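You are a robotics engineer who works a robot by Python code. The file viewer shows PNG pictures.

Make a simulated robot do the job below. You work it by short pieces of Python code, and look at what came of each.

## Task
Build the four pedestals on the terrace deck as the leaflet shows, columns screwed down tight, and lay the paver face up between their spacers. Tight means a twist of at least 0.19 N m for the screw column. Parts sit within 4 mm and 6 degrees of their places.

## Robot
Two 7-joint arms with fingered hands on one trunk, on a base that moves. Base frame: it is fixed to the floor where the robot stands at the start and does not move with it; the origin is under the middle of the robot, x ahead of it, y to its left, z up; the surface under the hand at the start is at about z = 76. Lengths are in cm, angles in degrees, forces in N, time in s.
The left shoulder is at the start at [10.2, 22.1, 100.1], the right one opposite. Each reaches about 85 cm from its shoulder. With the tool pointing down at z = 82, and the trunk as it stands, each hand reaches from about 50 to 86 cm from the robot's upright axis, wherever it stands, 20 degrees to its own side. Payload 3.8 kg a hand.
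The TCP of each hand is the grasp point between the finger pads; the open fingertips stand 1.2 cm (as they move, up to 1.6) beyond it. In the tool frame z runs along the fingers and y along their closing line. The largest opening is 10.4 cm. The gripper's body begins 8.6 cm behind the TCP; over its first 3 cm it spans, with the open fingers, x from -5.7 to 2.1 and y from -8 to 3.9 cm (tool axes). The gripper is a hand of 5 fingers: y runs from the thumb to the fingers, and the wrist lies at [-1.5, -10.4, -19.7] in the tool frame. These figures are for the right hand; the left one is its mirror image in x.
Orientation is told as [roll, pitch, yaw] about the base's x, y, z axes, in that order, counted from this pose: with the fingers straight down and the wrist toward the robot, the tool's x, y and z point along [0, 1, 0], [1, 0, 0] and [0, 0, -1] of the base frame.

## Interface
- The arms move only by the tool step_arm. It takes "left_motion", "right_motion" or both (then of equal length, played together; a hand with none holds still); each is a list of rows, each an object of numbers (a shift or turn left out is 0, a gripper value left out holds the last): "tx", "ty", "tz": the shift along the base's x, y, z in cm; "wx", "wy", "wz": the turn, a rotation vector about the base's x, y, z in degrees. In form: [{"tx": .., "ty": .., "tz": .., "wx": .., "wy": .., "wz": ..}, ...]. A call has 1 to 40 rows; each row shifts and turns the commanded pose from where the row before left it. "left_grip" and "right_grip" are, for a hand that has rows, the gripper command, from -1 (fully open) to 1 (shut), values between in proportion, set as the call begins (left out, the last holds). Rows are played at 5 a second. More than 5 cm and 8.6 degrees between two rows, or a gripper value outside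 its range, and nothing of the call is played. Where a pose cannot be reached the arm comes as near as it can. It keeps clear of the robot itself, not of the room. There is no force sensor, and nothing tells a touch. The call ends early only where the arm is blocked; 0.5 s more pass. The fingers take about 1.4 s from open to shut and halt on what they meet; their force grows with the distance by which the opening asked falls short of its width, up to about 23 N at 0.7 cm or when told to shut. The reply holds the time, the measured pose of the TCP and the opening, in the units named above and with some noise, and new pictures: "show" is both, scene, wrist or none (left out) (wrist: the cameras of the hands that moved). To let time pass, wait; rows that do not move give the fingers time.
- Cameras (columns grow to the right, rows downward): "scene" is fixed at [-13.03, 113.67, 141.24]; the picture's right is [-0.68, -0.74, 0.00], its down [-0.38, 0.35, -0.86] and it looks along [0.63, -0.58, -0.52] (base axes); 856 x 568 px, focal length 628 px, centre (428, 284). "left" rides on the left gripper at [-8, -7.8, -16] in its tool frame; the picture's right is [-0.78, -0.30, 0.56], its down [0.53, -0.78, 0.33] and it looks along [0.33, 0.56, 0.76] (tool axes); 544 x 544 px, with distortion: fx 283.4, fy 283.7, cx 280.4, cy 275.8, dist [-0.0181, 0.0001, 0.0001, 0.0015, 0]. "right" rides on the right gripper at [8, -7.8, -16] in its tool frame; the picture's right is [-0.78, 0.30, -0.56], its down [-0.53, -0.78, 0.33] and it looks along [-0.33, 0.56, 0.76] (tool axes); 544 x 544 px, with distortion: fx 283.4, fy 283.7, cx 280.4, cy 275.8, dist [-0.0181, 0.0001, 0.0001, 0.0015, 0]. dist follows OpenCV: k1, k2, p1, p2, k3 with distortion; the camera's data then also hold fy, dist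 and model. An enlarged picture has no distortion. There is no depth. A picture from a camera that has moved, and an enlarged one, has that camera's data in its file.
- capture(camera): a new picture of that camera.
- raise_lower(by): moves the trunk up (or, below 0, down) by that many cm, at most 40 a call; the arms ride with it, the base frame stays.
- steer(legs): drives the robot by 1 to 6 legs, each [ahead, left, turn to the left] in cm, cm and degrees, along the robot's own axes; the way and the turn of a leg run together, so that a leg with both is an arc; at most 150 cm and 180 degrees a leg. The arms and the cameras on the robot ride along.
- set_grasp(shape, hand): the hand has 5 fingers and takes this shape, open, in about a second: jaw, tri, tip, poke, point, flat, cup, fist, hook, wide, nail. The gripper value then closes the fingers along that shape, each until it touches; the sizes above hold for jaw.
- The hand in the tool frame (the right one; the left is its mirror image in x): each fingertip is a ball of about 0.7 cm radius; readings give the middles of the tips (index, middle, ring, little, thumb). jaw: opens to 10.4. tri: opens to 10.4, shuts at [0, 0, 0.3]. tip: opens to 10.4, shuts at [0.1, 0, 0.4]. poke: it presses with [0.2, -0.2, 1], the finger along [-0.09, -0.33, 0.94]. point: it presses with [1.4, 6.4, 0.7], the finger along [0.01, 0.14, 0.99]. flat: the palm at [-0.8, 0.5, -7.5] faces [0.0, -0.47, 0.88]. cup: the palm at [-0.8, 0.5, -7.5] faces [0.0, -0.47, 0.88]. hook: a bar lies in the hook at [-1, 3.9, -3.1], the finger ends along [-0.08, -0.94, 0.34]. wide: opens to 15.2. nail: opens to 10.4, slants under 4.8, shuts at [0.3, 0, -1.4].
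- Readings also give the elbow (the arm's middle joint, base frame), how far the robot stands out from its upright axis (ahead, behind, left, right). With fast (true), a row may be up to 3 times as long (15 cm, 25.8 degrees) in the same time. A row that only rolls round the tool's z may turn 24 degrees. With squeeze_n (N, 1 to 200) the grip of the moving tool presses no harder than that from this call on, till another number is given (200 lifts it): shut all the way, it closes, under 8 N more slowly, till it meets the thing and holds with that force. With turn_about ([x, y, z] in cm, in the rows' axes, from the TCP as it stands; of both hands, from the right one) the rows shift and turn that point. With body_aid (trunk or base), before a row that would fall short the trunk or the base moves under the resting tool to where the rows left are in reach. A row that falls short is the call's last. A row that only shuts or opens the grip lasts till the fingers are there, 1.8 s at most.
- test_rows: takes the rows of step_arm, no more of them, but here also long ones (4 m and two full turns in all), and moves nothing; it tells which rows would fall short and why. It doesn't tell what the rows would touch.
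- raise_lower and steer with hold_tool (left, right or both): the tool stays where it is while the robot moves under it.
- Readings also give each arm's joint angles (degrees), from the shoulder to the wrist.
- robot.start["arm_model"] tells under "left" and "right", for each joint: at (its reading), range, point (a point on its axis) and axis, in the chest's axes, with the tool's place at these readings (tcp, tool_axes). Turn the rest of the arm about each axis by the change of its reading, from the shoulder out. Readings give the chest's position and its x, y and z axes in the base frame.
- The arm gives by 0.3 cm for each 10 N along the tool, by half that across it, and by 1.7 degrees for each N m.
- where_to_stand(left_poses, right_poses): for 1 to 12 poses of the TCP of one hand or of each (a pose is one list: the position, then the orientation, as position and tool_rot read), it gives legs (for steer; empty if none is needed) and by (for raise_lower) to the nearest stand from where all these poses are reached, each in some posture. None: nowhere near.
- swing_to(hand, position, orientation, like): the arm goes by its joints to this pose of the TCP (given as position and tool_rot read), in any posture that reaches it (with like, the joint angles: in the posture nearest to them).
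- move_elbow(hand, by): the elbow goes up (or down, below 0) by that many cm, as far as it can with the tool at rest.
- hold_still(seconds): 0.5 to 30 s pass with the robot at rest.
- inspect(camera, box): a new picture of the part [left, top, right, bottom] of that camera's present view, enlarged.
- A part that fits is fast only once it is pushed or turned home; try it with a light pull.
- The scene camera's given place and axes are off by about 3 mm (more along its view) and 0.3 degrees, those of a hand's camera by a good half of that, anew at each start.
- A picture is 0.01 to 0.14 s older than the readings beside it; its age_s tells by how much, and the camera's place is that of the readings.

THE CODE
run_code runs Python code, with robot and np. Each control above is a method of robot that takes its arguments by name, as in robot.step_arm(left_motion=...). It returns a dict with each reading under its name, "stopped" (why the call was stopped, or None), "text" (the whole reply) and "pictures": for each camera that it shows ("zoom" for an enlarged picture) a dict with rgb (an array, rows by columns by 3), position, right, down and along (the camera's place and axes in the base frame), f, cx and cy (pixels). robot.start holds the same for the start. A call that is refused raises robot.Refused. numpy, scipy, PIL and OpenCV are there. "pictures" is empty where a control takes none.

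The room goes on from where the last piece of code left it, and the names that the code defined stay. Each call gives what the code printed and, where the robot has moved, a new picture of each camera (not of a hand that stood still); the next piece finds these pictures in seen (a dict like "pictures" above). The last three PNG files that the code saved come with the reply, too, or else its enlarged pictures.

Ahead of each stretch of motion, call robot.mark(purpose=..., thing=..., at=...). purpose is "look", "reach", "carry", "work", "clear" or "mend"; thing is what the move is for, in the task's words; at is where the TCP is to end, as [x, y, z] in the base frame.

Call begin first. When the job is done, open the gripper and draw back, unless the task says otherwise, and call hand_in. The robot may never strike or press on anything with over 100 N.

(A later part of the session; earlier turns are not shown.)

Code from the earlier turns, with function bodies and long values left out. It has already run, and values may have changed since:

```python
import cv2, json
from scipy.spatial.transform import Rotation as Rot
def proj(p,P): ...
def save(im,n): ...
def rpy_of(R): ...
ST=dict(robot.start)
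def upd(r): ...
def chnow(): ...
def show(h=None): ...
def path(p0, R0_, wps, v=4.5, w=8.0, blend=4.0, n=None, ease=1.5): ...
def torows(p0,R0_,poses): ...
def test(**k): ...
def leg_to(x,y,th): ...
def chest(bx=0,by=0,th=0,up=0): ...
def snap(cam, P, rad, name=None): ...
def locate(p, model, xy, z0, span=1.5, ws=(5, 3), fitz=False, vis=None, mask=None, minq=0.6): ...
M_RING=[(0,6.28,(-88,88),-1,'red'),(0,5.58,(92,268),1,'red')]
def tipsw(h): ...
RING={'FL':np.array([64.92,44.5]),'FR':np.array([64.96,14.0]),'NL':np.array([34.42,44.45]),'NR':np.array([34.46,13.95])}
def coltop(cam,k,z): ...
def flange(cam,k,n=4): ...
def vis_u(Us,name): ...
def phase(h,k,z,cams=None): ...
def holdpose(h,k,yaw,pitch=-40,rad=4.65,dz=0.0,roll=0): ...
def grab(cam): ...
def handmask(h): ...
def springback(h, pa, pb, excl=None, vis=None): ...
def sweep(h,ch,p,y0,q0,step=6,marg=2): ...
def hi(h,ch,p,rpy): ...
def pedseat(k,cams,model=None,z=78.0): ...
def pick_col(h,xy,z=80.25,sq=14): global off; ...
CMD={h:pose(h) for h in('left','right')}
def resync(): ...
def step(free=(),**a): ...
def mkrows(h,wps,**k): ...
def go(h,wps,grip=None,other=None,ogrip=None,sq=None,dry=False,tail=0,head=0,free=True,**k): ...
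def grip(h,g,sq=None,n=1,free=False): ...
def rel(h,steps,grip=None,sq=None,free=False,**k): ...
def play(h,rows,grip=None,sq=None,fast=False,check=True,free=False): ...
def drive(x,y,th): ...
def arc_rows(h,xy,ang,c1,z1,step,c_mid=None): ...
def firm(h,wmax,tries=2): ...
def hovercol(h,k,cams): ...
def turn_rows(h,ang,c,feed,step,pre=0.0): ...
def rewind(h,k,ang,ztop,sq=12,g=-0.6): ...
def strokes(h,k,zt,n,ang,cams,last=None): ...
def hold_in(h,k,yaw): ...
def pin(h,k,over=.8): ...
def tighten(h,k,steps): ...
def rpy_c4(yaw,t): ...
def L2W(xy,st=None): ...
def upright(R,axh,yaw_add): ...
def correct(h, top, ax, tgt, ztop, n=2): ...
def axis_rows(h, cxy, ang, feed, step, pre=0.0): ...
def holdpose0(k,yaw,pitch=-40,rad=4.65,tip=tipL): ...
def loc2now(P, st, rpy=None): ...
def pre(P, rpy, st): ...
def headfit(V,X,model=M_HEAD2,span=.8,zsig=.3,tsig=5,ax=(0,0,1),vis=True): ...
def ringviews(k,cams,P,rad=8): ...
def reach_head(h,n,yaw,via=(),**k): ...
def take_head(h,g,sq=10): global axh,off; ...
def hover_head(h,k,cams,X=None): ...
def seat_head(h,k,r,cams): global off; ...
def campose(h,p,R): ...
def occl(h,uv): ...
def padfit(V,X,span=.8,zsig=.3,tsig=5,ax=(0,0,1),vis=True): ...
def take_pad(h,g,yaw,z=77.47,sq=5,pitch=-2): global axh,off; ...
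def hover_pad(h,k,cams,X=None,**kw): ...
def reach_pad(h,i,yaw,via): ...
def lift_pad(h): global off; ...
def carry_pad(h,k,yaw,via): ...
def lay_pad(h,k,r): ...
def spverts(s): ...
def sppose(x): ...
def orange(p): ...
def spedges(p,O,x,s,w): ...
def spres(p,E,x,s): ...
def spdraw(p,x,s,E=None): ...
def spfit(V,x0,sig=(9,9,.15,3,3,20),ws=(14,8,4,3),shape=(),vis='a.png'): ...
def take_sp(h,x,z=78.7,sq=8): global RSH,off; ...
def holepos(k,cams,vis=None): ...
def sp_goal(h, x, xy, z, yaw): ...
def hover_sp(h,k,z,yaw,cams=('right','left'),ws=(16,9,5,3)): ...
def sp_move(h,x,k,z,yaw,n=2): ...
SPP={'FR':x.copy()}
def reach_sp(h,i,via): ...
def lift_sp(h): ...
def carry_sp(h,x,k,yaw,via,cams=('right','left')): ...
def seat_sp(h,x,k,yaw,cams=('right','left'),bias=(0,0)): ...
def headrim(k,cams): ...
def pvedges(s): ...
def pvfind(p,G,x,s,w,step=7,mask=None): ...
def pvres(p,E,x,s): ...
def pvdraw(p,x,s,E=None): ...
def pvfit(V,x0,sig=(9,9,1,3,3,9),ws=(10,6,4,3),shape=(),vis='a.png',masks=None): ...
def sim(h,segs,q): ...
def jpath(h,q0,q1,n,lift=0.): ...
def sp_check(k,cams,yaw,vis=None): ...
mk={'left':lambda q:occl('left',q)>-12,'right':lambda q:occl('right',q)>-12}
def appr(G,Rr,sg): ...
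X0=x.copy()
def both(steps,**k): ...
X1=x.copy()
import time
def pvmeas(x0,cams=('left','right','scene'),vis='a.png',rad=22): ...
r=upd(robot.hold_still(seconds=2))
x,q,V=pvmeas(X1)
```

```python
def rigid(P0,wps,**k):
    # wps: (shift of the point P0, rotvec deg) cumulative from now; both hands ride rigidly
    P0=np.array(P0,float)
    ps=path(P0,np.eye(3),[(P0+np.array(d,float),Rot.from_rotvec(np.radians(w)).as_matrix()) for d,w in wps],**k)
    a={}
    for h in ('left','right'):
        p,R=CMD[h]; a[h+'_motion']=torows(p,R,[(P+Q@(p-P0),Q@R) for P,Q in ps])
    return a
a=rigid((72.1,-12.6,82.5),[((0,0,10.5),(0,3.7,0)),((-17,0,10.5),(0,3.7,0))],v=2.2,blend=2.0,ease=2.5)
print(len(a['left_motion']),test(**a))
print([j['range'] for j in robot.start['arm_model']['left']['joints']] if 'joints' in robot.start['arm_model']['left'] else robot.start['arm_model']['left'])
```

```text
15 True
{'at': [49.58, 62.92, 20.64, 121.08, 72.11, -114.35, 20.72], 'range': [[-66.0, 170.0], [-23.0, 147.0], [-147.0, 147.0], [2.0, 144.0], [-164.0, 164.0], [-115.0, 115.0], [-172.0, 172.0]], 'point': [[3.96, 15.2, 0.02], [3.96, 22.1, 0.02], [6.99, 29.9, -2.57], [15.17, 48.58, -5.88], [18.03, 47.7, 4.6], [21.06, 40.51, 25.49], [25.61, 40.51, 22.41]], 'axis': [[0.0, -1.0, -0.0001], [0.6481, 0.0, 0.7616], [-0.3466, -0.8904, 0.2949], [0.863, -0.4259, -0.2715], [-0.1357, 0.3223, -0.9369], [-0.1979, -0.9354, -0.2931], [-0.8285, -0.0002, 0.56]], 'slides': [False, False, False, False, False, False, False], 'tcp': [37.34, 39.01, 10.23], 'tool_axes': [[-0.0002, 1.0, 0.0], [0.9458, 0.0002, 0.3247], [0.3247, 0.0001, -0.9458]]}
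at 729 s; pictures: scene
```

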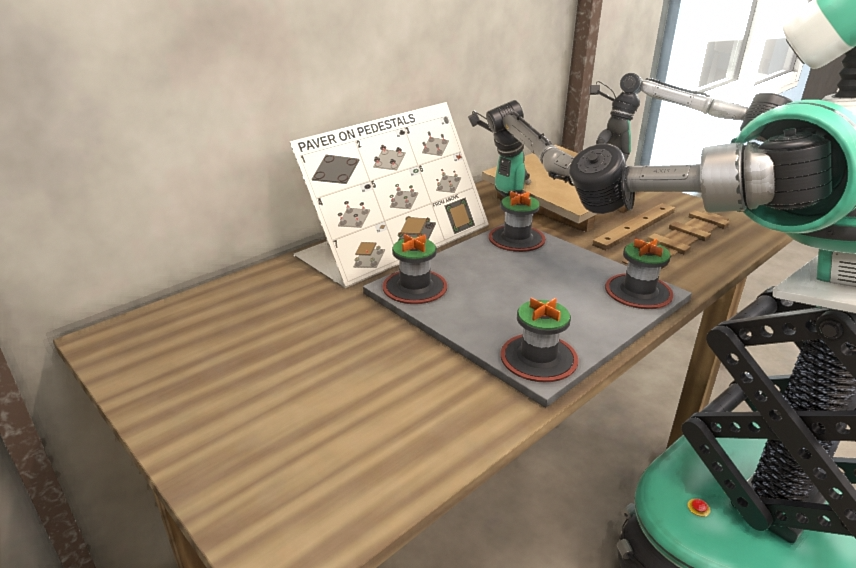

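```python
P0=np.array((72.1,-12.6,82.5)); Q=Rot.from_euler('y',3.7,degrees=True).as_matrix()
for h in ('left','right'):
    p,R=CMD[h]; off=Q@(p-P0); Rn=Q@R
    W=lambda c:(np.array(c)+off,Rn)
    print(h,off.round(2),rpy_of(Rn))
    q=sim(h,[(chnow(),[W((72.1,-12.6,93)),W((55.1,-12.6,93))]),(chest(1,29.2,0,6),[W((50.8,27.3,93)),W((49.72,29.19,90)),W((49.72,29.19,87.5))])],None)
```

```text
left [ 3.34 12.42  0.37] [ 6.59 54.88 95.4 ]
pred: max err 0.02 end q [  76.   43.  -45.  102.   89. -105.  146.] critical elbow [37.  30.6 98.8]
   min [  76.   18.  -55.   44.   76. -106.  113.] max [ 94.  43. -45. 102.  89. -92. 146.] step 17.0
pred: max err 0.01 end q [  71.   46.  -47.  101.   86. -101.  138.] critical elbow [28.3 70.8 97. ]
   min [  71.   42.  -47.   99.   86. -106.  138.] max [  78.   46.  -46.  101.   89. -101.  143.] step 3.0
right [  0.72 -12.58   0.52] [ -6.36  54.77 -95.22]
pred: max err 0.02 end q [  74.   49.  -42.  104.   92. -107.  138.] critical elbow [ 31.5 -52.5  99. ]
   min [  74.   23.  -54.   48.   77. -108.  109.] max [ 92.  49. -42. 104.  92. -95. 138.] step 15.0
pred: max err 0.01 end q [  68.   49.  -44.  108.   87. -101.  141.] critical elbow [ 26.7 -13.7  96.7]
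   min [  68.   49.  -44.  104.   87. -107.  140.] max [  74.   49.  -42.  108.   92. -101.  142.] step 3.0
at 729 s; pictures: none, as the robot has not moved
```

```python
a=rigid((72.1,-12.6,82.5),[((0,0,10.5),(0,3.7,0)),((-17,0,10.5),(0,3.7,0))],v=1.8,blend=2.0,ease=3)
robot.mark(purpose='carry',thing='paver',at=[58.4,-0.2,93.4])
assert test(**a)
r=step(**a); print(r['stopped']); show(); print(ST['left_fingertips'],ST['right_fingertips'])
x,q,V=pvmeas(np.array([55.1,-12.6,94,0,0,0])); print(np.round(x,2),q); X3=x.copy()
```

```text
None
left [58.39, -0.14, 93.28] [7.0, 54.9, 95.6] open 2.01 q [77.4, 43.7, -47.3, 101.6, 90.2, -104.3, 145.4] elbow [36.7, 30.75, 99.3]
right [55.69, -25.08, 93.4] [-7.3, 54.7, -95.8] open 1.86 q [78.2, 51.2, -48.5, 103.1, 95.4, -104.1, 137.5] elbow [30.96, -53.11, 100.76]
base [6.14, -8.66, -2.4] chest [10.17, -8.95, 108.4] t 733.5
[[-0.7, 1.97, 0.43], [1.1, 1.87, 0.58], [2.73, 2.42, 0.15], [4.32, 3.32, -1.34], [0.19, -1.6, 0.07]] [[0.58, 1.67, 0.38], [-1.04, 1.87, 0.44], [-2.72, 2.24, 0.12], [-4.25, 3.09, -1.21], [-0.19, -1.79, 0.24]]
[ 55.06 -12.51  94.13  -0.76  -2.     0.18] (0.43, [95, 131, 168])
at 734 s; pictures: scene, right, left, a.png
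```

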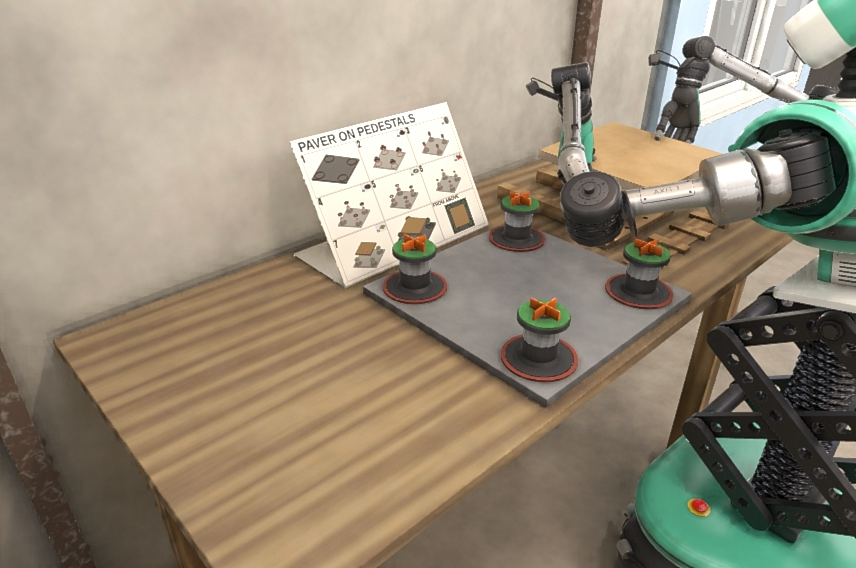

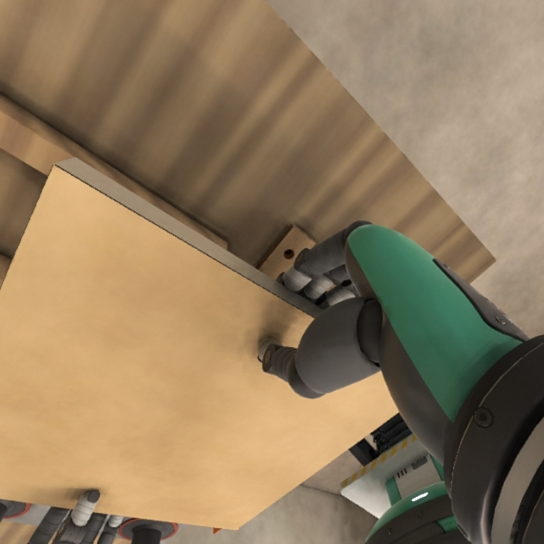

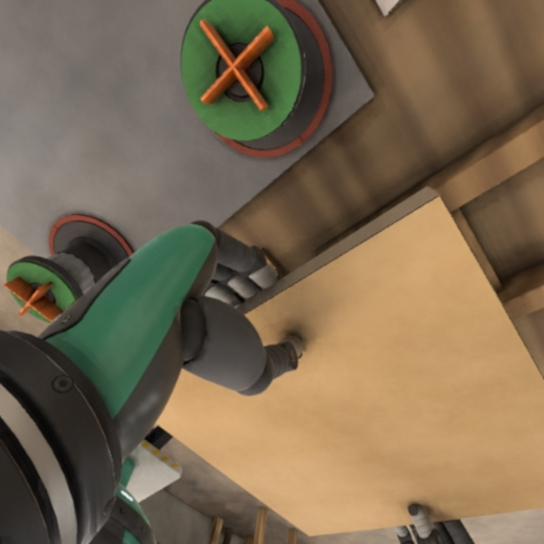

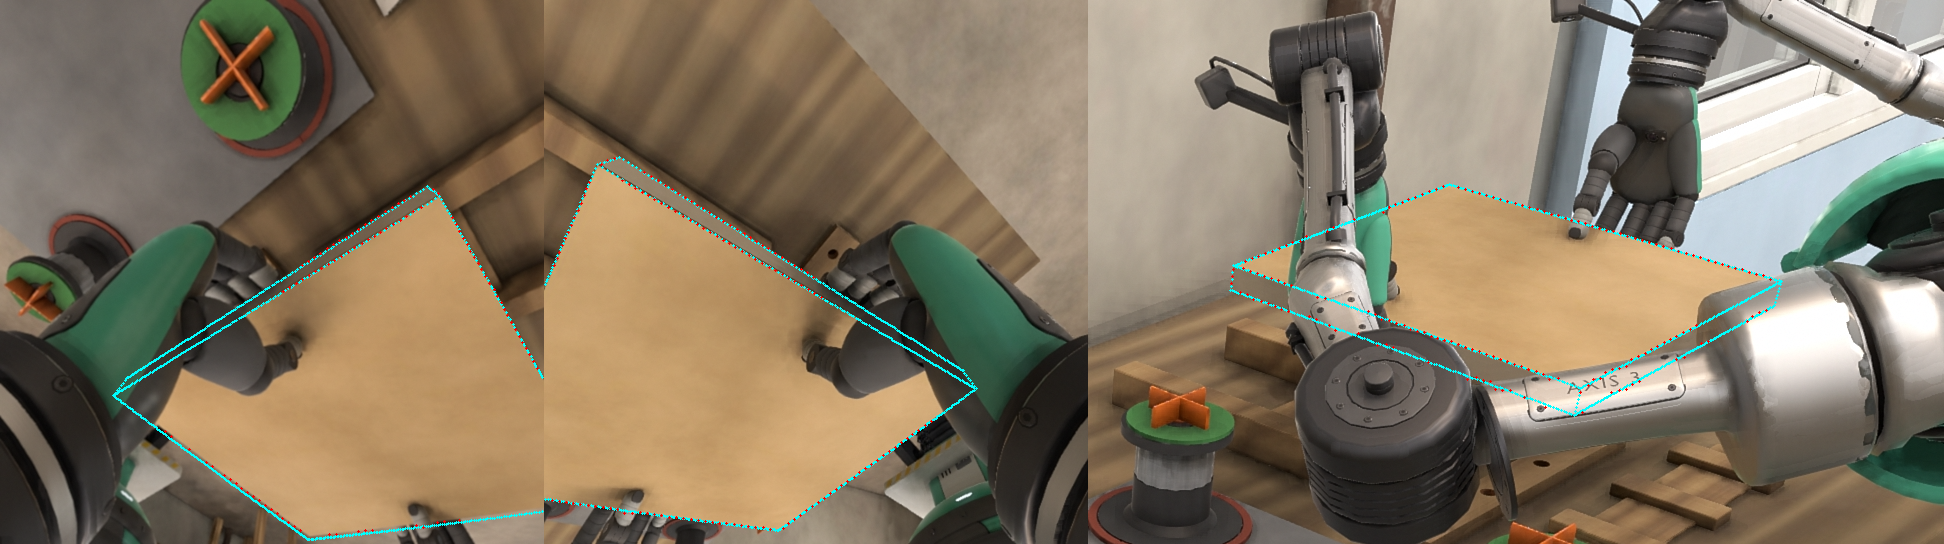

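```python
for i,c in enumerate(('left','right','scene')):
    xx,q,s=pvfit([V[i]],X3,masks=[mk.get(c) if c!='scene' else None],vis=None,ws=(14,10,6,4,3)); print(c,np.round(xx,2),q)
for h in ('left','right'): print(h, np.round(tipsw(h),2))
zs=[]
for c in ('left','right'):
    z=robot.inspect(camera=c,box=[180,210,340,370] if c=='left' else [230,210,390,370])['pictures']['zoom']; zs.append(z['rgb'])
save(np.hstack(zs),'a.png')
z=snap('scene',(53,-25,94),8); save(z['rgb'],'b.png')
z1=robot.inspect(camera='left',box=[370,454,480,544])['pictures']['zoom']['rgb']; z2=robot.inspect(camera='right',box=[30,454,140,544])['pictures']['zoom']['rgb']
save(np.hstack([z1,z2]),'c.png')
```

```text
left [ 55.09 -12.54  93.88  -0.55  -2.19   0.17] (0.27, [120])
right [ 55.01 -12.56  94.14  -0.79  -2.16   0.27] (0.34, [131])
scene [ 55.18 -12.67  94.1   -0.78  -2.     0.21] (0.27, [163])
left [[58.96  0.63 91.37]
 [57.16  0.46 91.5 ]
 [55.52  1.13 91.41]
 [53.95  2.87 91.63]
 [58.29 -1.11 94.56]]
right [[ 56.15 -25.73  91.78]
 [ 54.52 -25.8   91.7 ]
 [ 52.84 -26.28  91.7 ]
 [ 51.33 -27.86  91.88]
 [ 55.59 -23.86  94.74]]
at 734 s; pictures: a.png, b.png, c.png
```

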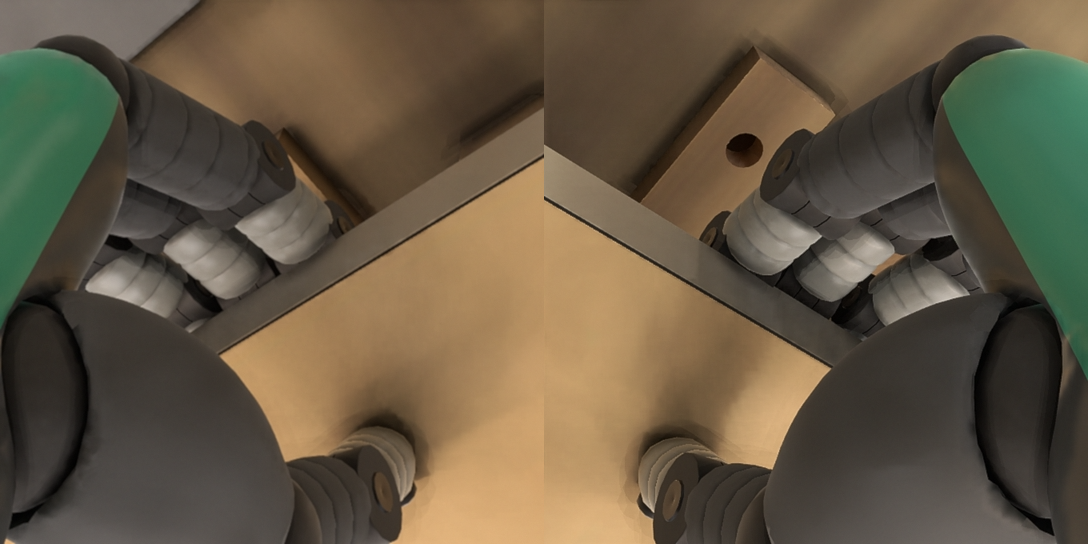

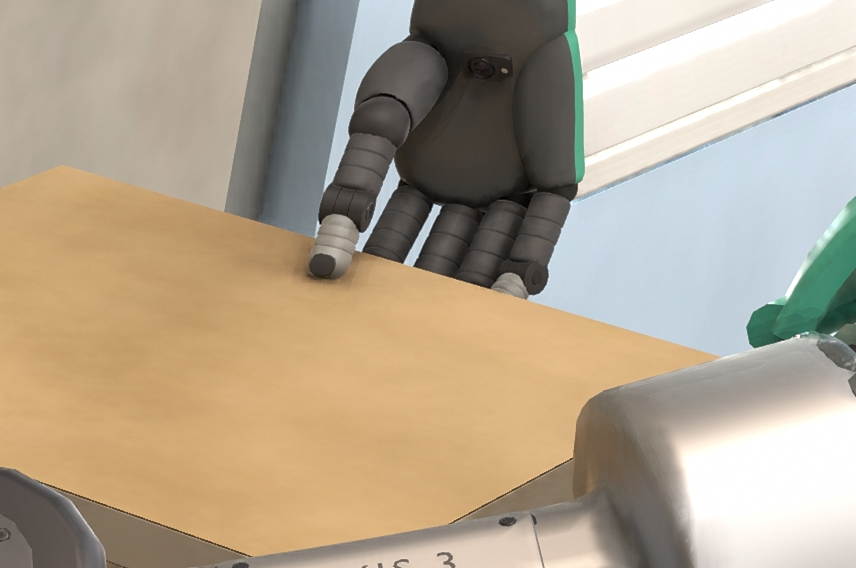

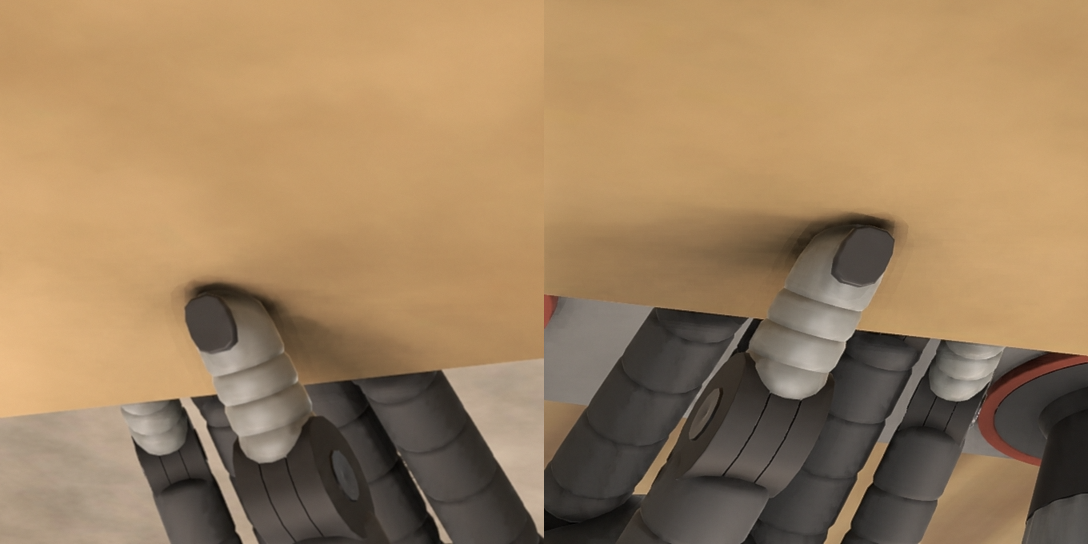

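```python
robot.mark(purpose='carry',thing='paver',at=[53.05,41.6,93.3])
print(leg_to(0.8,33.1,-2.55))
r=drive(0.8,33.1,-2.55); print(r['stopped']); show(); print(ST['left_fingertips'],ST['right_fingertips'])
c=(np.array(ST['left_position'])+ST['right_position'])/2
x,q,V=pvmeas(np.array([c[0]-1.95,c[1]+.05,94,-.7,-2.3,0])); print(np.round(x,2),q); X4=x.copy()
```

```text
[-7.14, 41.49, -0.15]
None
left [53.12, 41.14, 93.16] [7.0, 54.8, 95.3] open 2.0 q [77.5, 43.7, -47.3, 101.6, 90.2, -104.3, 145.4] elbow [31.62, 71.98, 99.21]
right [50.51, 16.08, 93.32] [-7.3, 54.8, -96.1] open 1.86 q [78.3, 51.2, -48.5, 103.1, 95.4, -104.1, 137.5] elbow [25.35, -11.8, 100.4]
base [0.84, 33.28, -2.6] chest [4.8, 32.52, 108.29] t 736.5
[[-0.7, 1.97, 0.43], [1.1, 1.87, 0.58], [2.73, 2.42, 0.15], [4.32, 3.32, -1.34], [0.25, -1.49, 0.13]] [[0.58, 1.67, 0.38], [-1.04, 1.87, 0.44], [-2.72, 2.24, 0.12], [-4.25, 3.09, -1.21], [-0.19, -1.79, 0.24]]
[49.76 28.5  94.02 -0.65 -2.15  0.38] (0.72, [119, 129, 165])
at 736 s; pictures: scene, right, left, a.png
```

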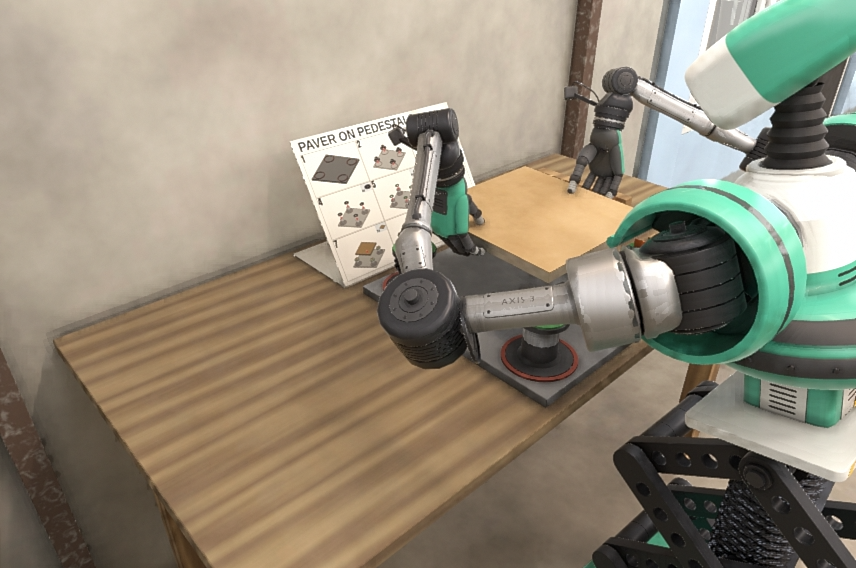

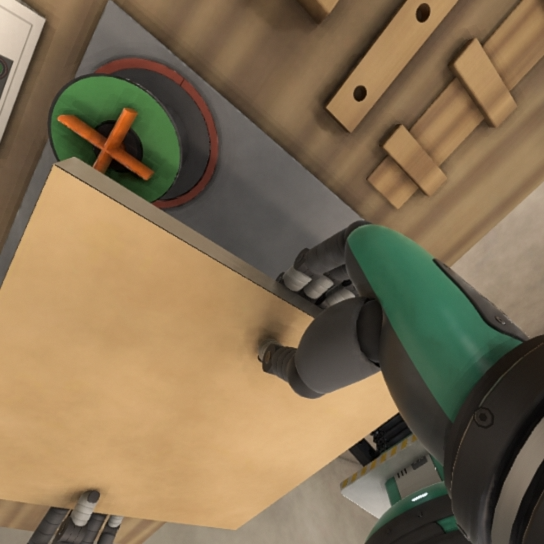

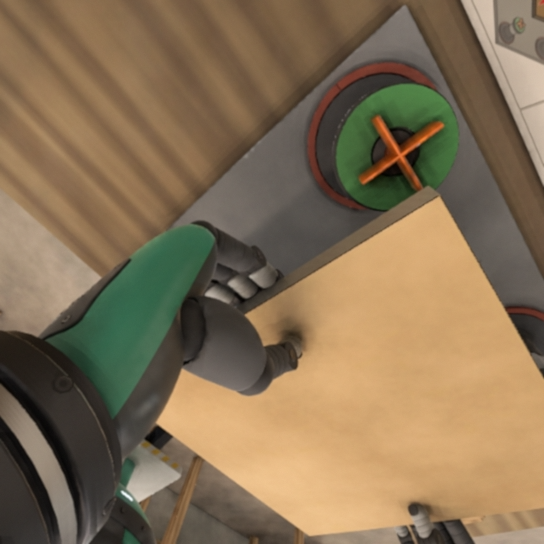

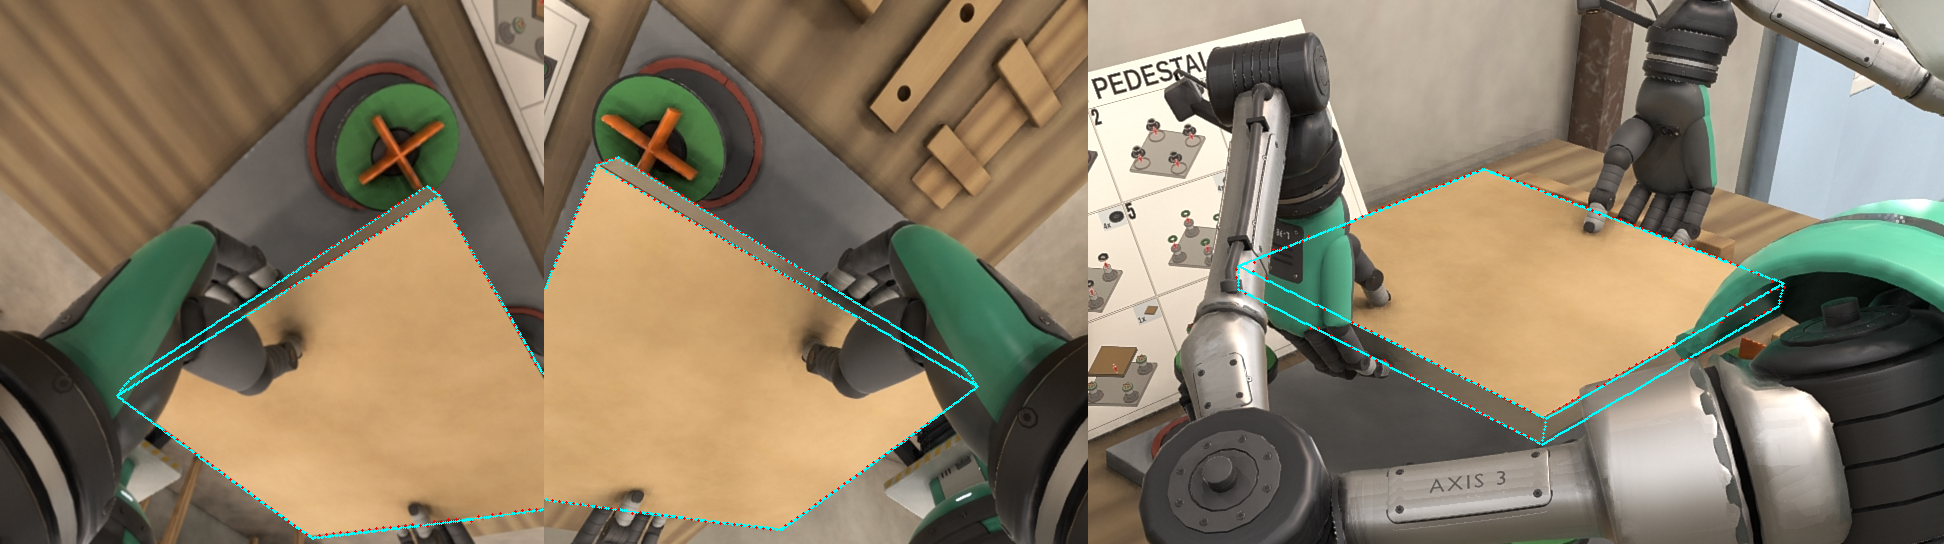

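```python
def corners(x):
    c,R=sppose(x); return {k:c+R@[sx*14.9,sy*14.9,-2] for k,(sx,sy) in dict(FL=(1,1),FR=(1,-1),NL=(-1,1),NR=(-1,-1)).items()}
def relmeas(x0,vis='a.png',scene=True,sp=True):
    VV=[];MM=[];ims=[]
    for cam,k in (('left','FL'),('right','FR')):
        full=grab(cam); z=snap(cam,np.r_[SPP[k][:2],87.3],5.5)
        x,qq,s=spfit([z],[*SPP[k][:2],86.55,0,0,SPP[k][5]],sig=(9,9,.1,.5,.5,20),ws=(24,14,8,4,3),vis=None); d=np.r_[SPP[k][:2]-x[:2],0]
        ims.append(spdraw(z,x,s,None) if False else z['rgb'])
        zr=snap(cam,np.r_[RING[k],78.3],9); g=locate(zr,M_RING,RING[k],78.27,span=1.0)
        print(cam,k,'spacer off',(-d[:2]).round(2),'z %.2f yaw %.1f'%(x[2],x[5]-SPP[k][5]),qq,'ring off',(g[0][:2]-RING[k]).round(2),g[1:],'same pose',np.abs(full['position']-z['position']).max().round(3))
        for p,m in ((full,mk[cam]),):
            q=dict(p); q['position']=p['position']+d; VV.append(q); MM.append(m)
        xx,q_,_=pvfit([VV[-1]],x0,masks=[MM[-1]],vis=None,ws=(14,10,6,4,3)); print('   paver',xx.round(2),q_,'corner-spacer',(corners(xx)[k]-np.r_[SPP[k][:2],86.52]).round(2))
    if scene:
        p=snap('scene',(x0[0],x0[1],x0[2]-1),22); xx,q_,_=pvfit([p],x0,vis=None,ws=(14,10,6,4,3)); print('scene paver',xx.round(2),q_); VV.append(p); MM.append(None)
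    x,q,_=pvfit(VV,x0,masks=MM,vis=vis,ws=(14,10,6,4,3)); print('joint',x.round(2),q)
    for k,c in corners(x).items(): print('  ',k,(c-np.r_[SPP[k][:2],86.52]).round(2))
    save(np.hstack(ims),'b.png')
    return x
X5=relmeas(X4)
```

```text
left FL spacer off [-0.18  0.14] z 86.56 yaw -0.0 (0.37, [59], [0.0]) ring off [-0.15  0.13] (0.27, 75) same pose 0.0
   paver [49.85 28.46 93.94 -0.48 -2.26 -0.05] (0.26, [118]) corner-spacer [-0.17 -1.18  5.88]
right FR spacer off [-0.01  0.09] z 86.55 yaw 0.2 (0.44, [96], [0.7]) ring off [-0.    0.11] (0.23, 72) same pose 0.0
   paver [49.85 28.46 94.04 -0.78 -2.22 -0.18] (0.28, [129]) corner-spacer [-0.29 -0.4   6.3 ]
scene paver [50.01 28.37 94.01 -0.79 -2.05  0.04] (0.25, [178])
joint [49.86 28.46 94.03 -0.65 -2.13 -0.01] (0.56, [119, 130, 170])
   FL [-0.17 -1.18  5.9 ]
   FR [-0.24 -0.36  6.23]
   NL [ 0.66 -1.14  4.79]
   NR [ 0.62 -0.33  5.13]
at 736 s; pictures: a.png, b.png
```

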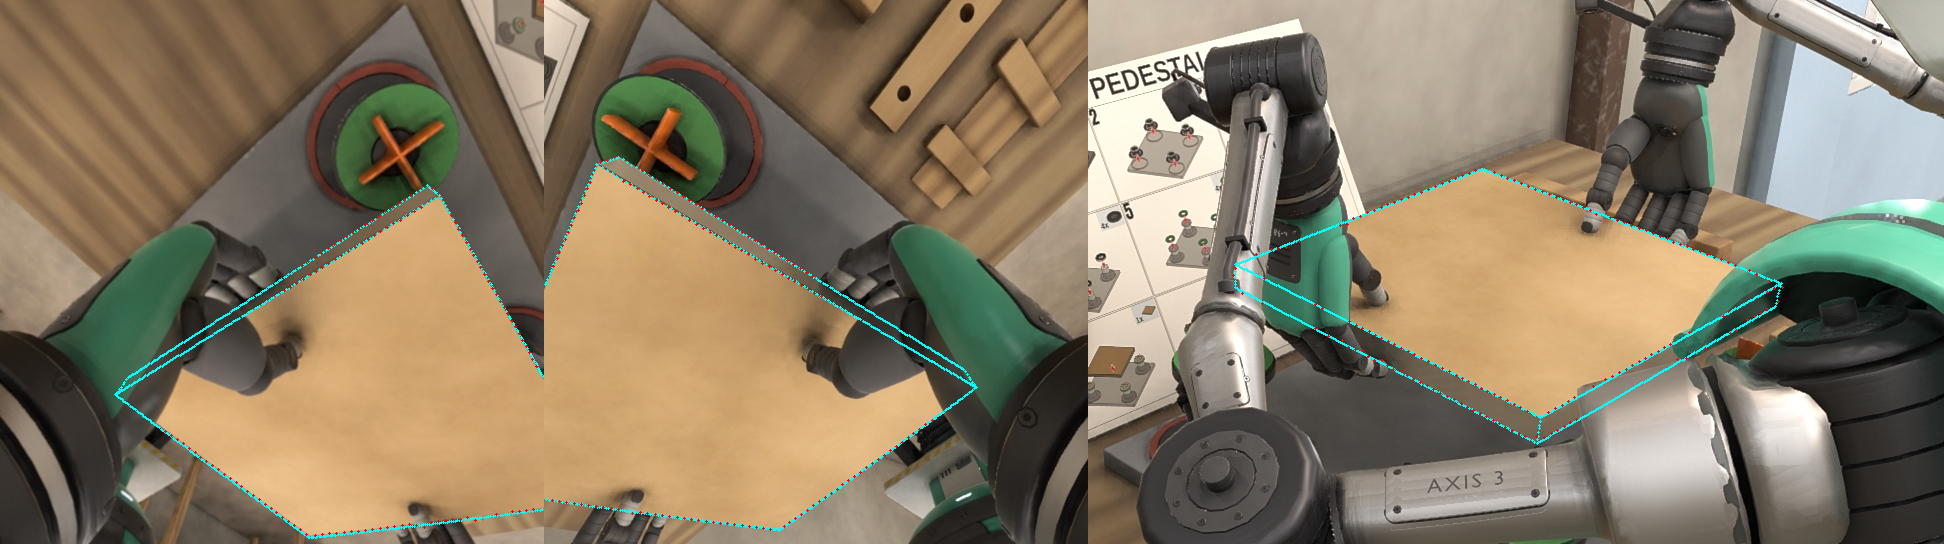

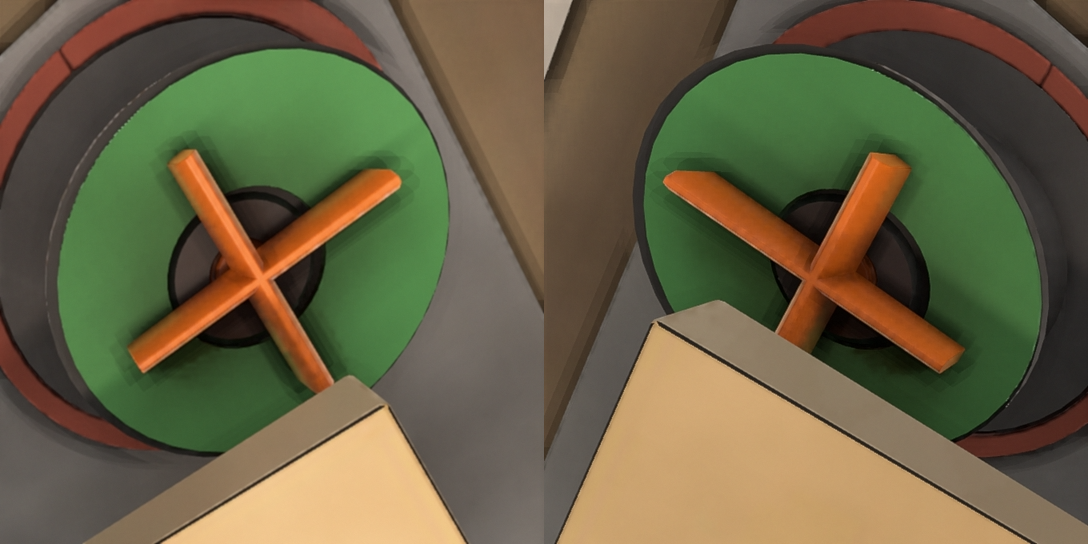

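```python
def botc(x): c,R=sppose(x); return c+R@[0,0,-2]
TGT=np.array([49.72,29.19,86.52])
b=botc(X5); print(b.round(2))
d=np.r_[TGT[:2],88.95]-b; w=(0.65,2.13,0.03)
a=rigid(b,[(d,w)],v=.6,w=.6,ease=2); print(d.round(2),len(a['left_motion']))
robot.mark(purpose='carry',thing='paver',at=list(np.round(np.array(ST['left_position'])+d,1)))
assert test(**a)
r=step(**a); print(r['stopped']); show(); print(ST['left_fingertips'],ST['right_fingertips'])
X6=relmeas(np.array([49.72,29.19,90.95,0,0,0]))
```

```text
[49.93 28.43 92.03]
[-0.21  0.76 -3.08] 8
None
left [53.04, 41.84, 90.34] [10.2, 54.0, 97.8] open 1.97 q [76.8, 45.8, -51.5, 100.6, 90.8, -101.2, 143.3] elbow [30.79, 73.05, 99.55]
right [50.29, 16.92, 90.26] [-11.1, 55.2, -99.1] open 1.86 q [74.8, 50.7, -50.0, 102.6, 94.1, -101.5, 136.7] elbow [25.07, -11.55, 99.79]
base [0.84, 33.27, -2.5] chest [4.83, 32.71, 108.33] t 739.1
[[-0.7, 1.97, 0.43], [1.1, 1.87, 0.58], [2.73, 2.42, 0.15], [4.32, 3.32, -1.34], [0.25, -1.49, 0.13]] [[0.58, 1.67, 0.38], [-1.04, 1.87, 0.44], [-2.72, 2.24, 0.12], [-4.25, 3.09, -1.21], [-0.19, -1.79, 0.24]]
left FL spacer off [0.01 0.05] z 86.56 yaw 0.3 (0.38, [92], [-0.3]) ring off [0.03 0.04] (0.26, 73) same pose 0.0
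   paver [49.78 29.31 90.98  0.07 -0.83 -0.12] (0.26, [116]) corner-spacer [-0.27 -0.33  2.7 ]
right FR spacer off [-0.06  0.09] z 86.56 yaw 0.1 (0.42, [137], [0.5]) ring off [-0.07  0.12] (0.26, 72) same pose 0.0
   paver [49.75 29.32 91.02 -0.14 -0.64 -0.41] (0.29, [130]) corner-spacer [-0.49  0.42  2.71]
scene paver [49.92 29.14 90.92 -0.23 -0.54 -0.3 ] (0.21, [161])
joint [49.76 29.32 91.01 -0.04 -0.62 -0.29] (0.43, [116, 130, 161])
   FL [-0.25 -0.37  2.64]
   FR [-0.45  0.45  2.66]
   NL [ 0.56 -0.19  2.31]
   NR [0.39 0.62 2.34]
at 739 s; pictures: scene, right, left, a.png, b.png
```

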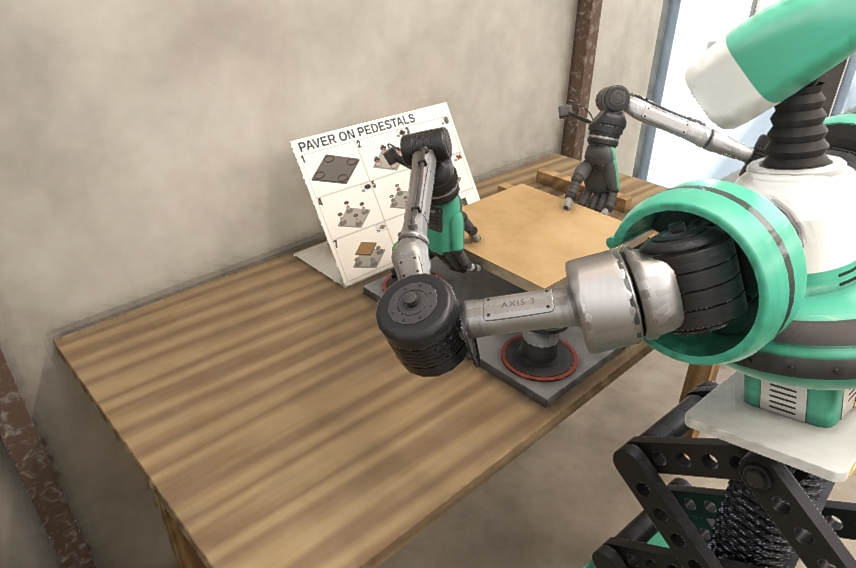

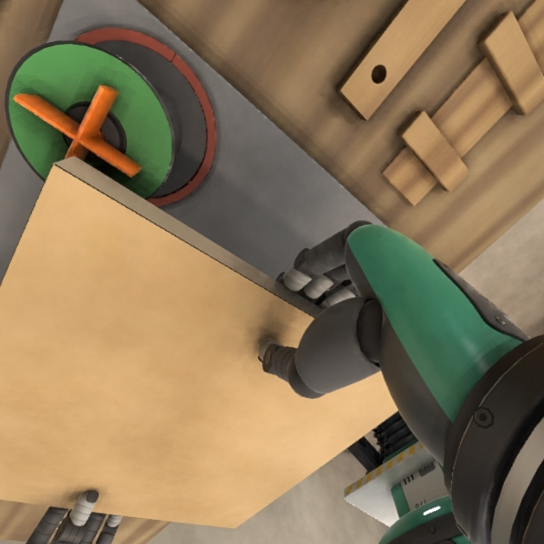

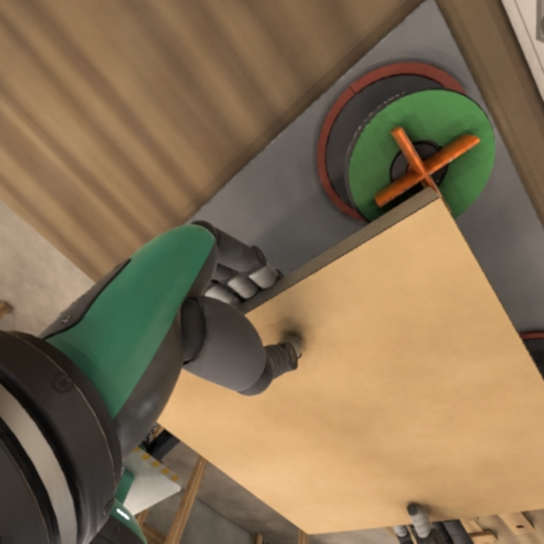

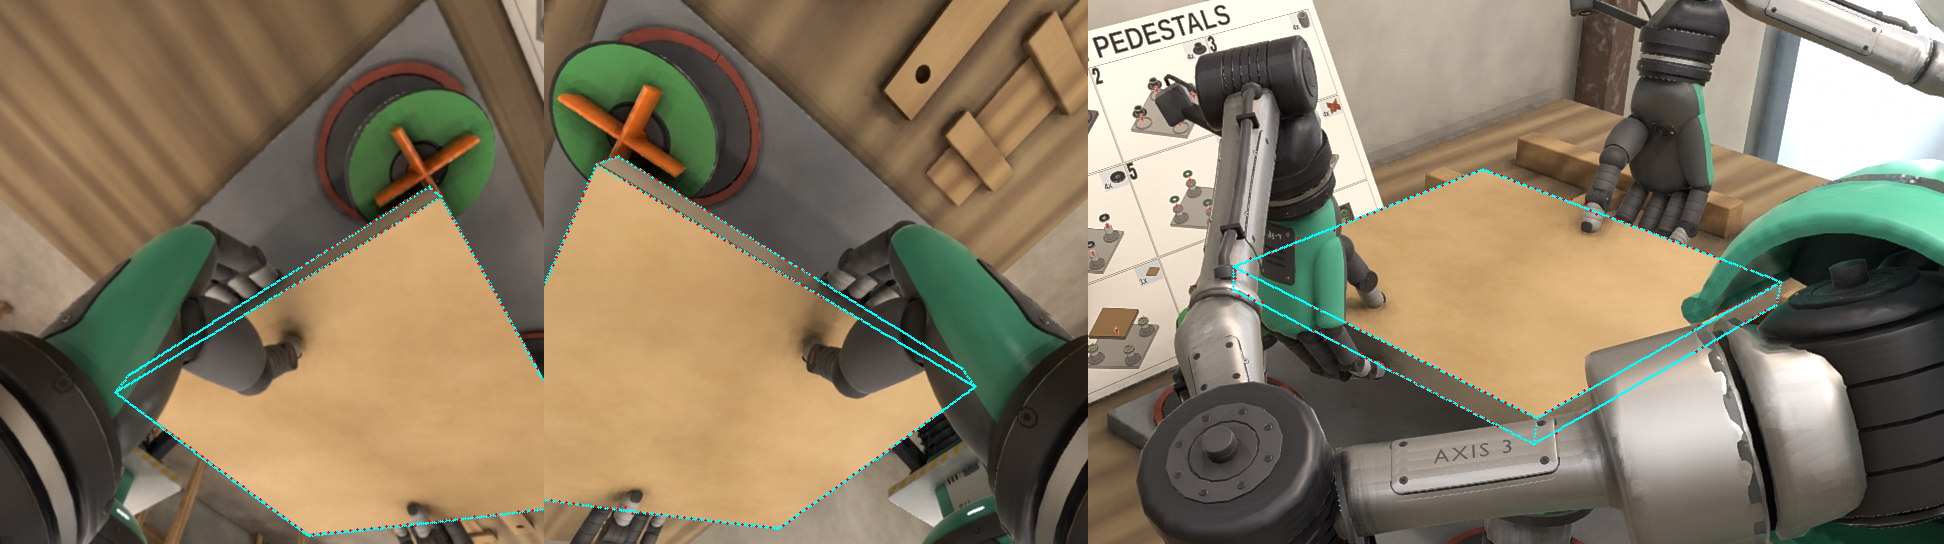

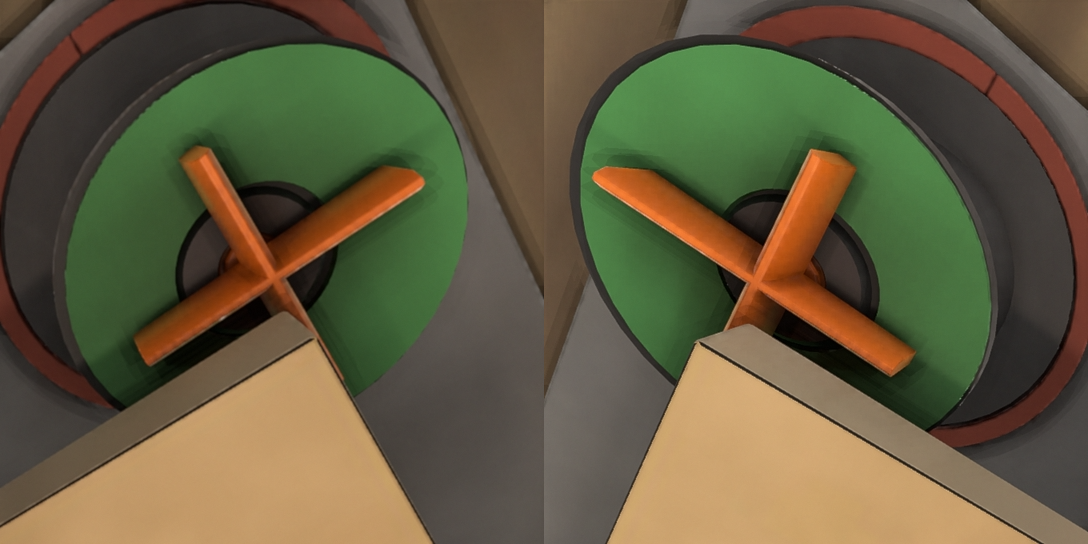

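```python
b=botc(X6); d=np.r_[TGT[:2],88.45]-b; d[1]+=0.02; w=(0.05,0.7,0.3)
a=rigid(b,[(d,w)],v=.25,w=.3,ease=1.5); print(d.round(2),len(a['left_motion']))
robot.mark(purpose='carry',thing='paver',at=list(np.round(np.array(ST['left_position'])+d,1)))
assert test(**a)
r=step(**a); print(r['stopped']); show(); print(ST['left_fingertips'],ST['right_fingertips'])
X7=relmeas(np.array([49.72,29.19,90.45,0,0,0]))
```

```text
[-0.06 -0.11 -0.56] 5
None
left [52.96, 41.81, 89.71] [11.4, 53.8, 99.1] open 1.98 q [76.2, 45.6, -51.8, 100.5, 90.6, -101.1, 143.7] elbow [30.42, 72.94, 99.03]
right [50.48, 16.79, 89.63] [-12.1, 55.0, -100.0] open 1.86 q [74.5, 50.5, -50.3, 102.0, 93.9, -101.6, 136.3] elbow [25.16, -11.36, 99.44]
base [0.84, 33.27, -2.5] chest [4.83, 32.71, 108.33] t 741.3
[[-0.53, 1.98, 0.35], [1.1, 1.87, 0.58], [2.73, 2.42, 0.15], [4.32, 3.32, -1.34], [0.25, -1.49, 0.13]] [[0.58, 1.67, 0.38], [-1.04, 1.87, 0.44], [-2.72, 2.24, 0.12], [-4.25, 3.09, -1.21], [-0.19, -1.79, 0.24]]
left FL spacer off [0.24 0.04] z 86.55 yaw 4.4 (0.65, [85], [1.2]) ring off [-0.05  0.05] (0.3, 71) same pose 0.0
   paver [49.39 29.24 90.3  -0.12 -0.14  0.17] (0.25, [119]) corner-spacer [-0.75 -0.33  1.79]
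right FR spacer off [0.06 0.1 ] z 86.86 yaw 0.1 (0.44, [132], [0.1]) ring off [0.12 0.18] (0.26, 67) same pose 0.0
   paver [49.73 29.27 90.55 -0.32 -0.08  0.01] (0.32, [129]) corner-spacer [-0.42  0.47  2.14]
scene paver [50.13 28.74 90.12 -0.5  -0.01  0.1 ] (0.27, [153])
joint [49.76 29.32 90.47 -0.15  0.02  0.03] (0.5, [101, 129, 155])
   FL [-0.35 -0.29  1.91]
   FR [-0.39  0.53  1.99]
   NL [ 0.46 -0.27  1.92]
   NR [0.46 0.54 2.  ]
at 741 s; pictures: scene, right, left, a.png, b.png
```

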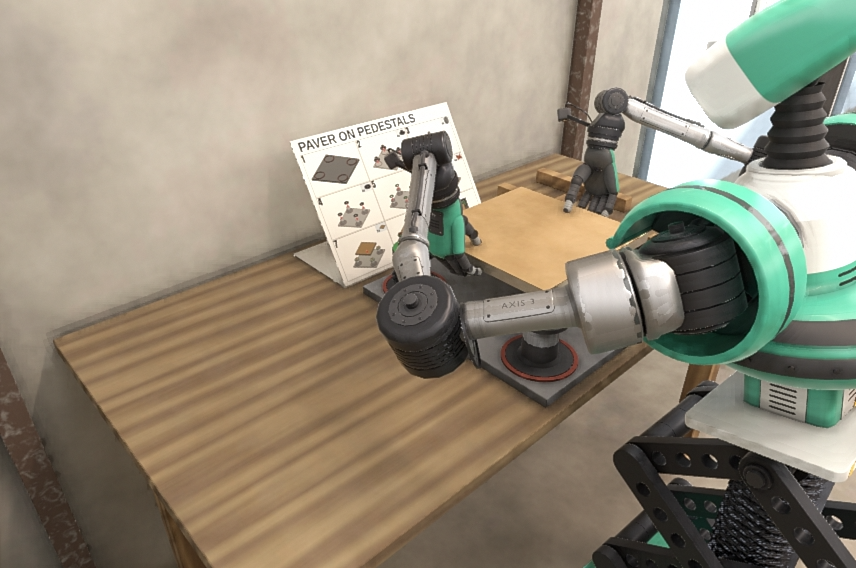

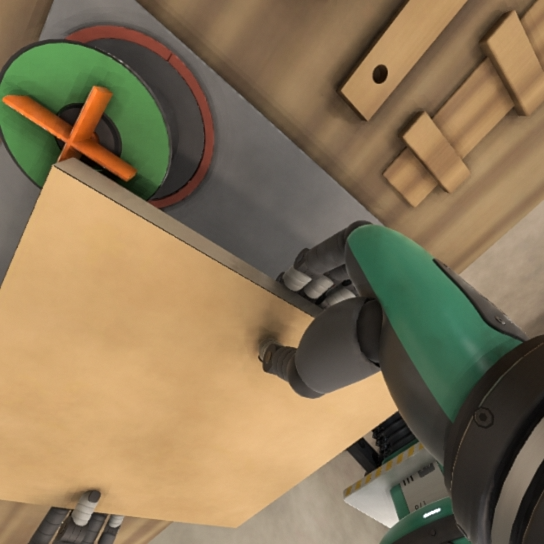

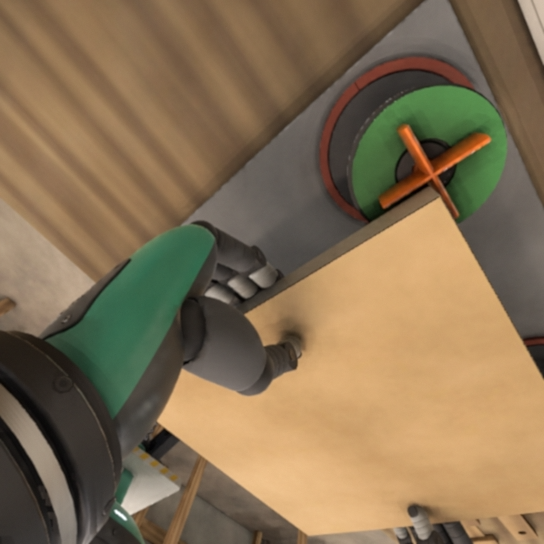

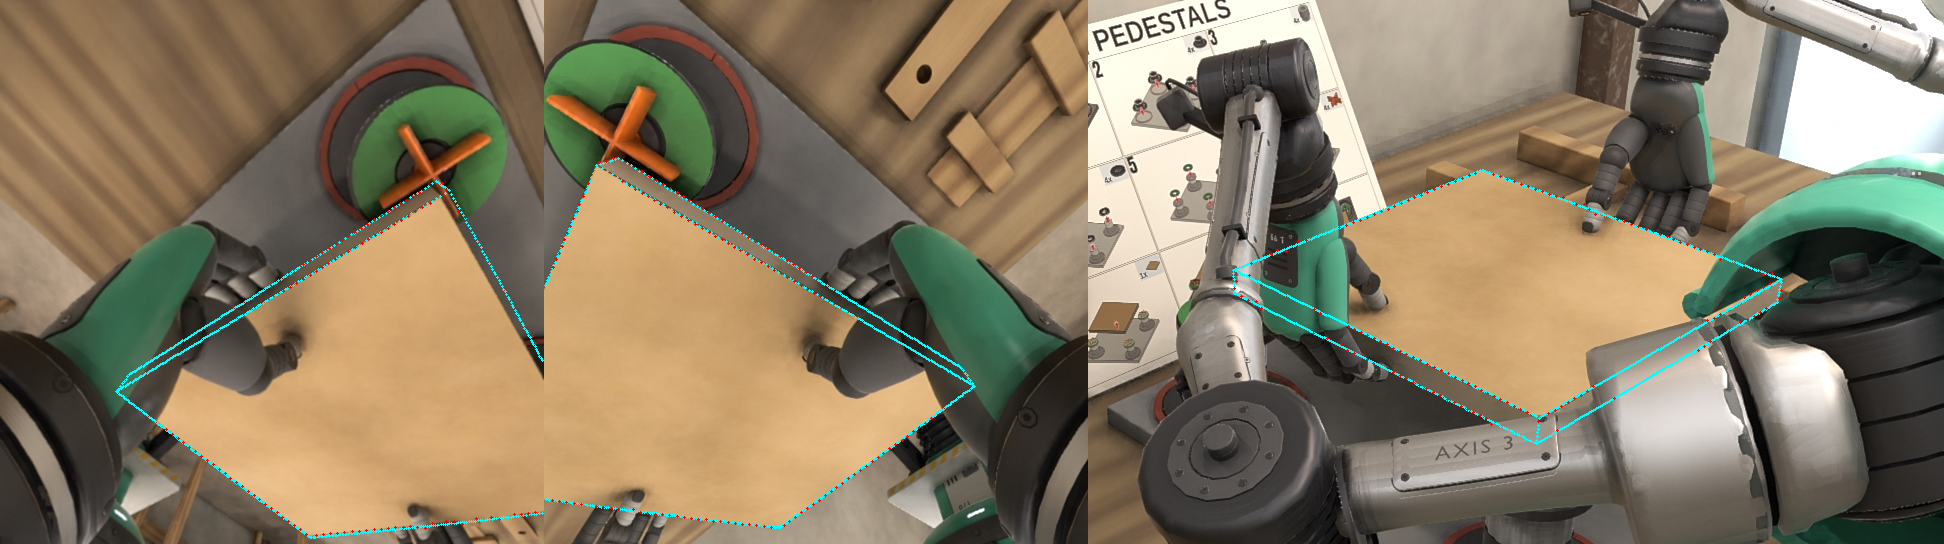

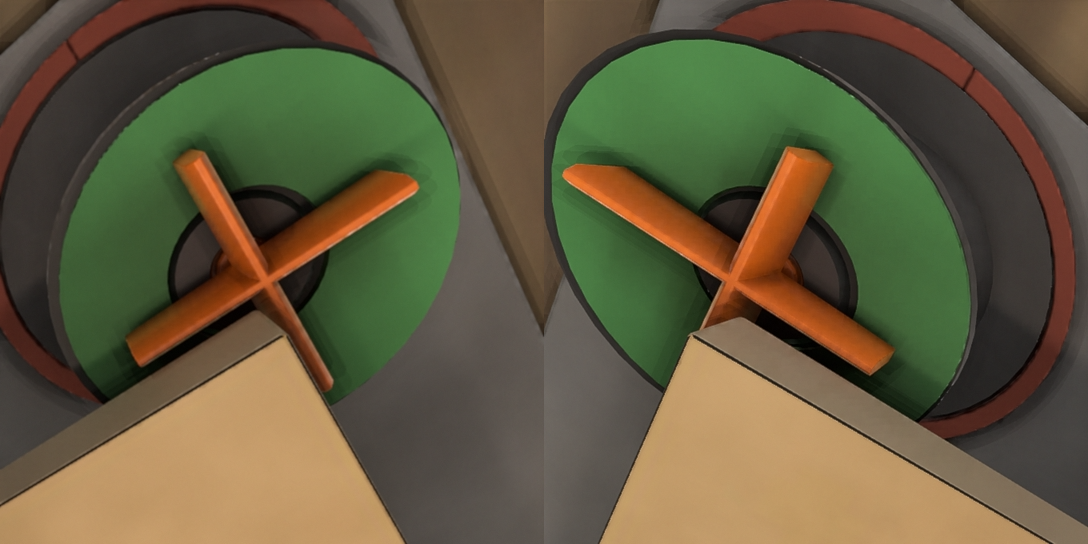

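```python
def pvpoly(p,x,grow=.15):
    c,R=sppose(x); a=14.9+grow
    P=[]
    for z in (0,-2):
        for (x0,y0),(x1,y1) in zip([(a,a),(a,-a),(-a,-a),(-a,a)],[(a,-a),(-a,-a),(-a,a),(a,a)]):
            P+= [c+R@[x0+(x1-x0)*t,y0+(y1-y0)*t,z] for t in np.linspace(0,1,40)]
    P=np.array(P); P=P[(P-p['position'])@p['along']>3]; uv=np.clip(proj(p,P),-2e4,2e4)
    m=np.zeros(p['rgb'].shape[:2],np.uint8); cv2.fillConvexPoly(m,cv2.convexHull(uv.astype(np.int32)),1); return m
```

```text
at 741 s; pictures: none, as the robot has not moved
```

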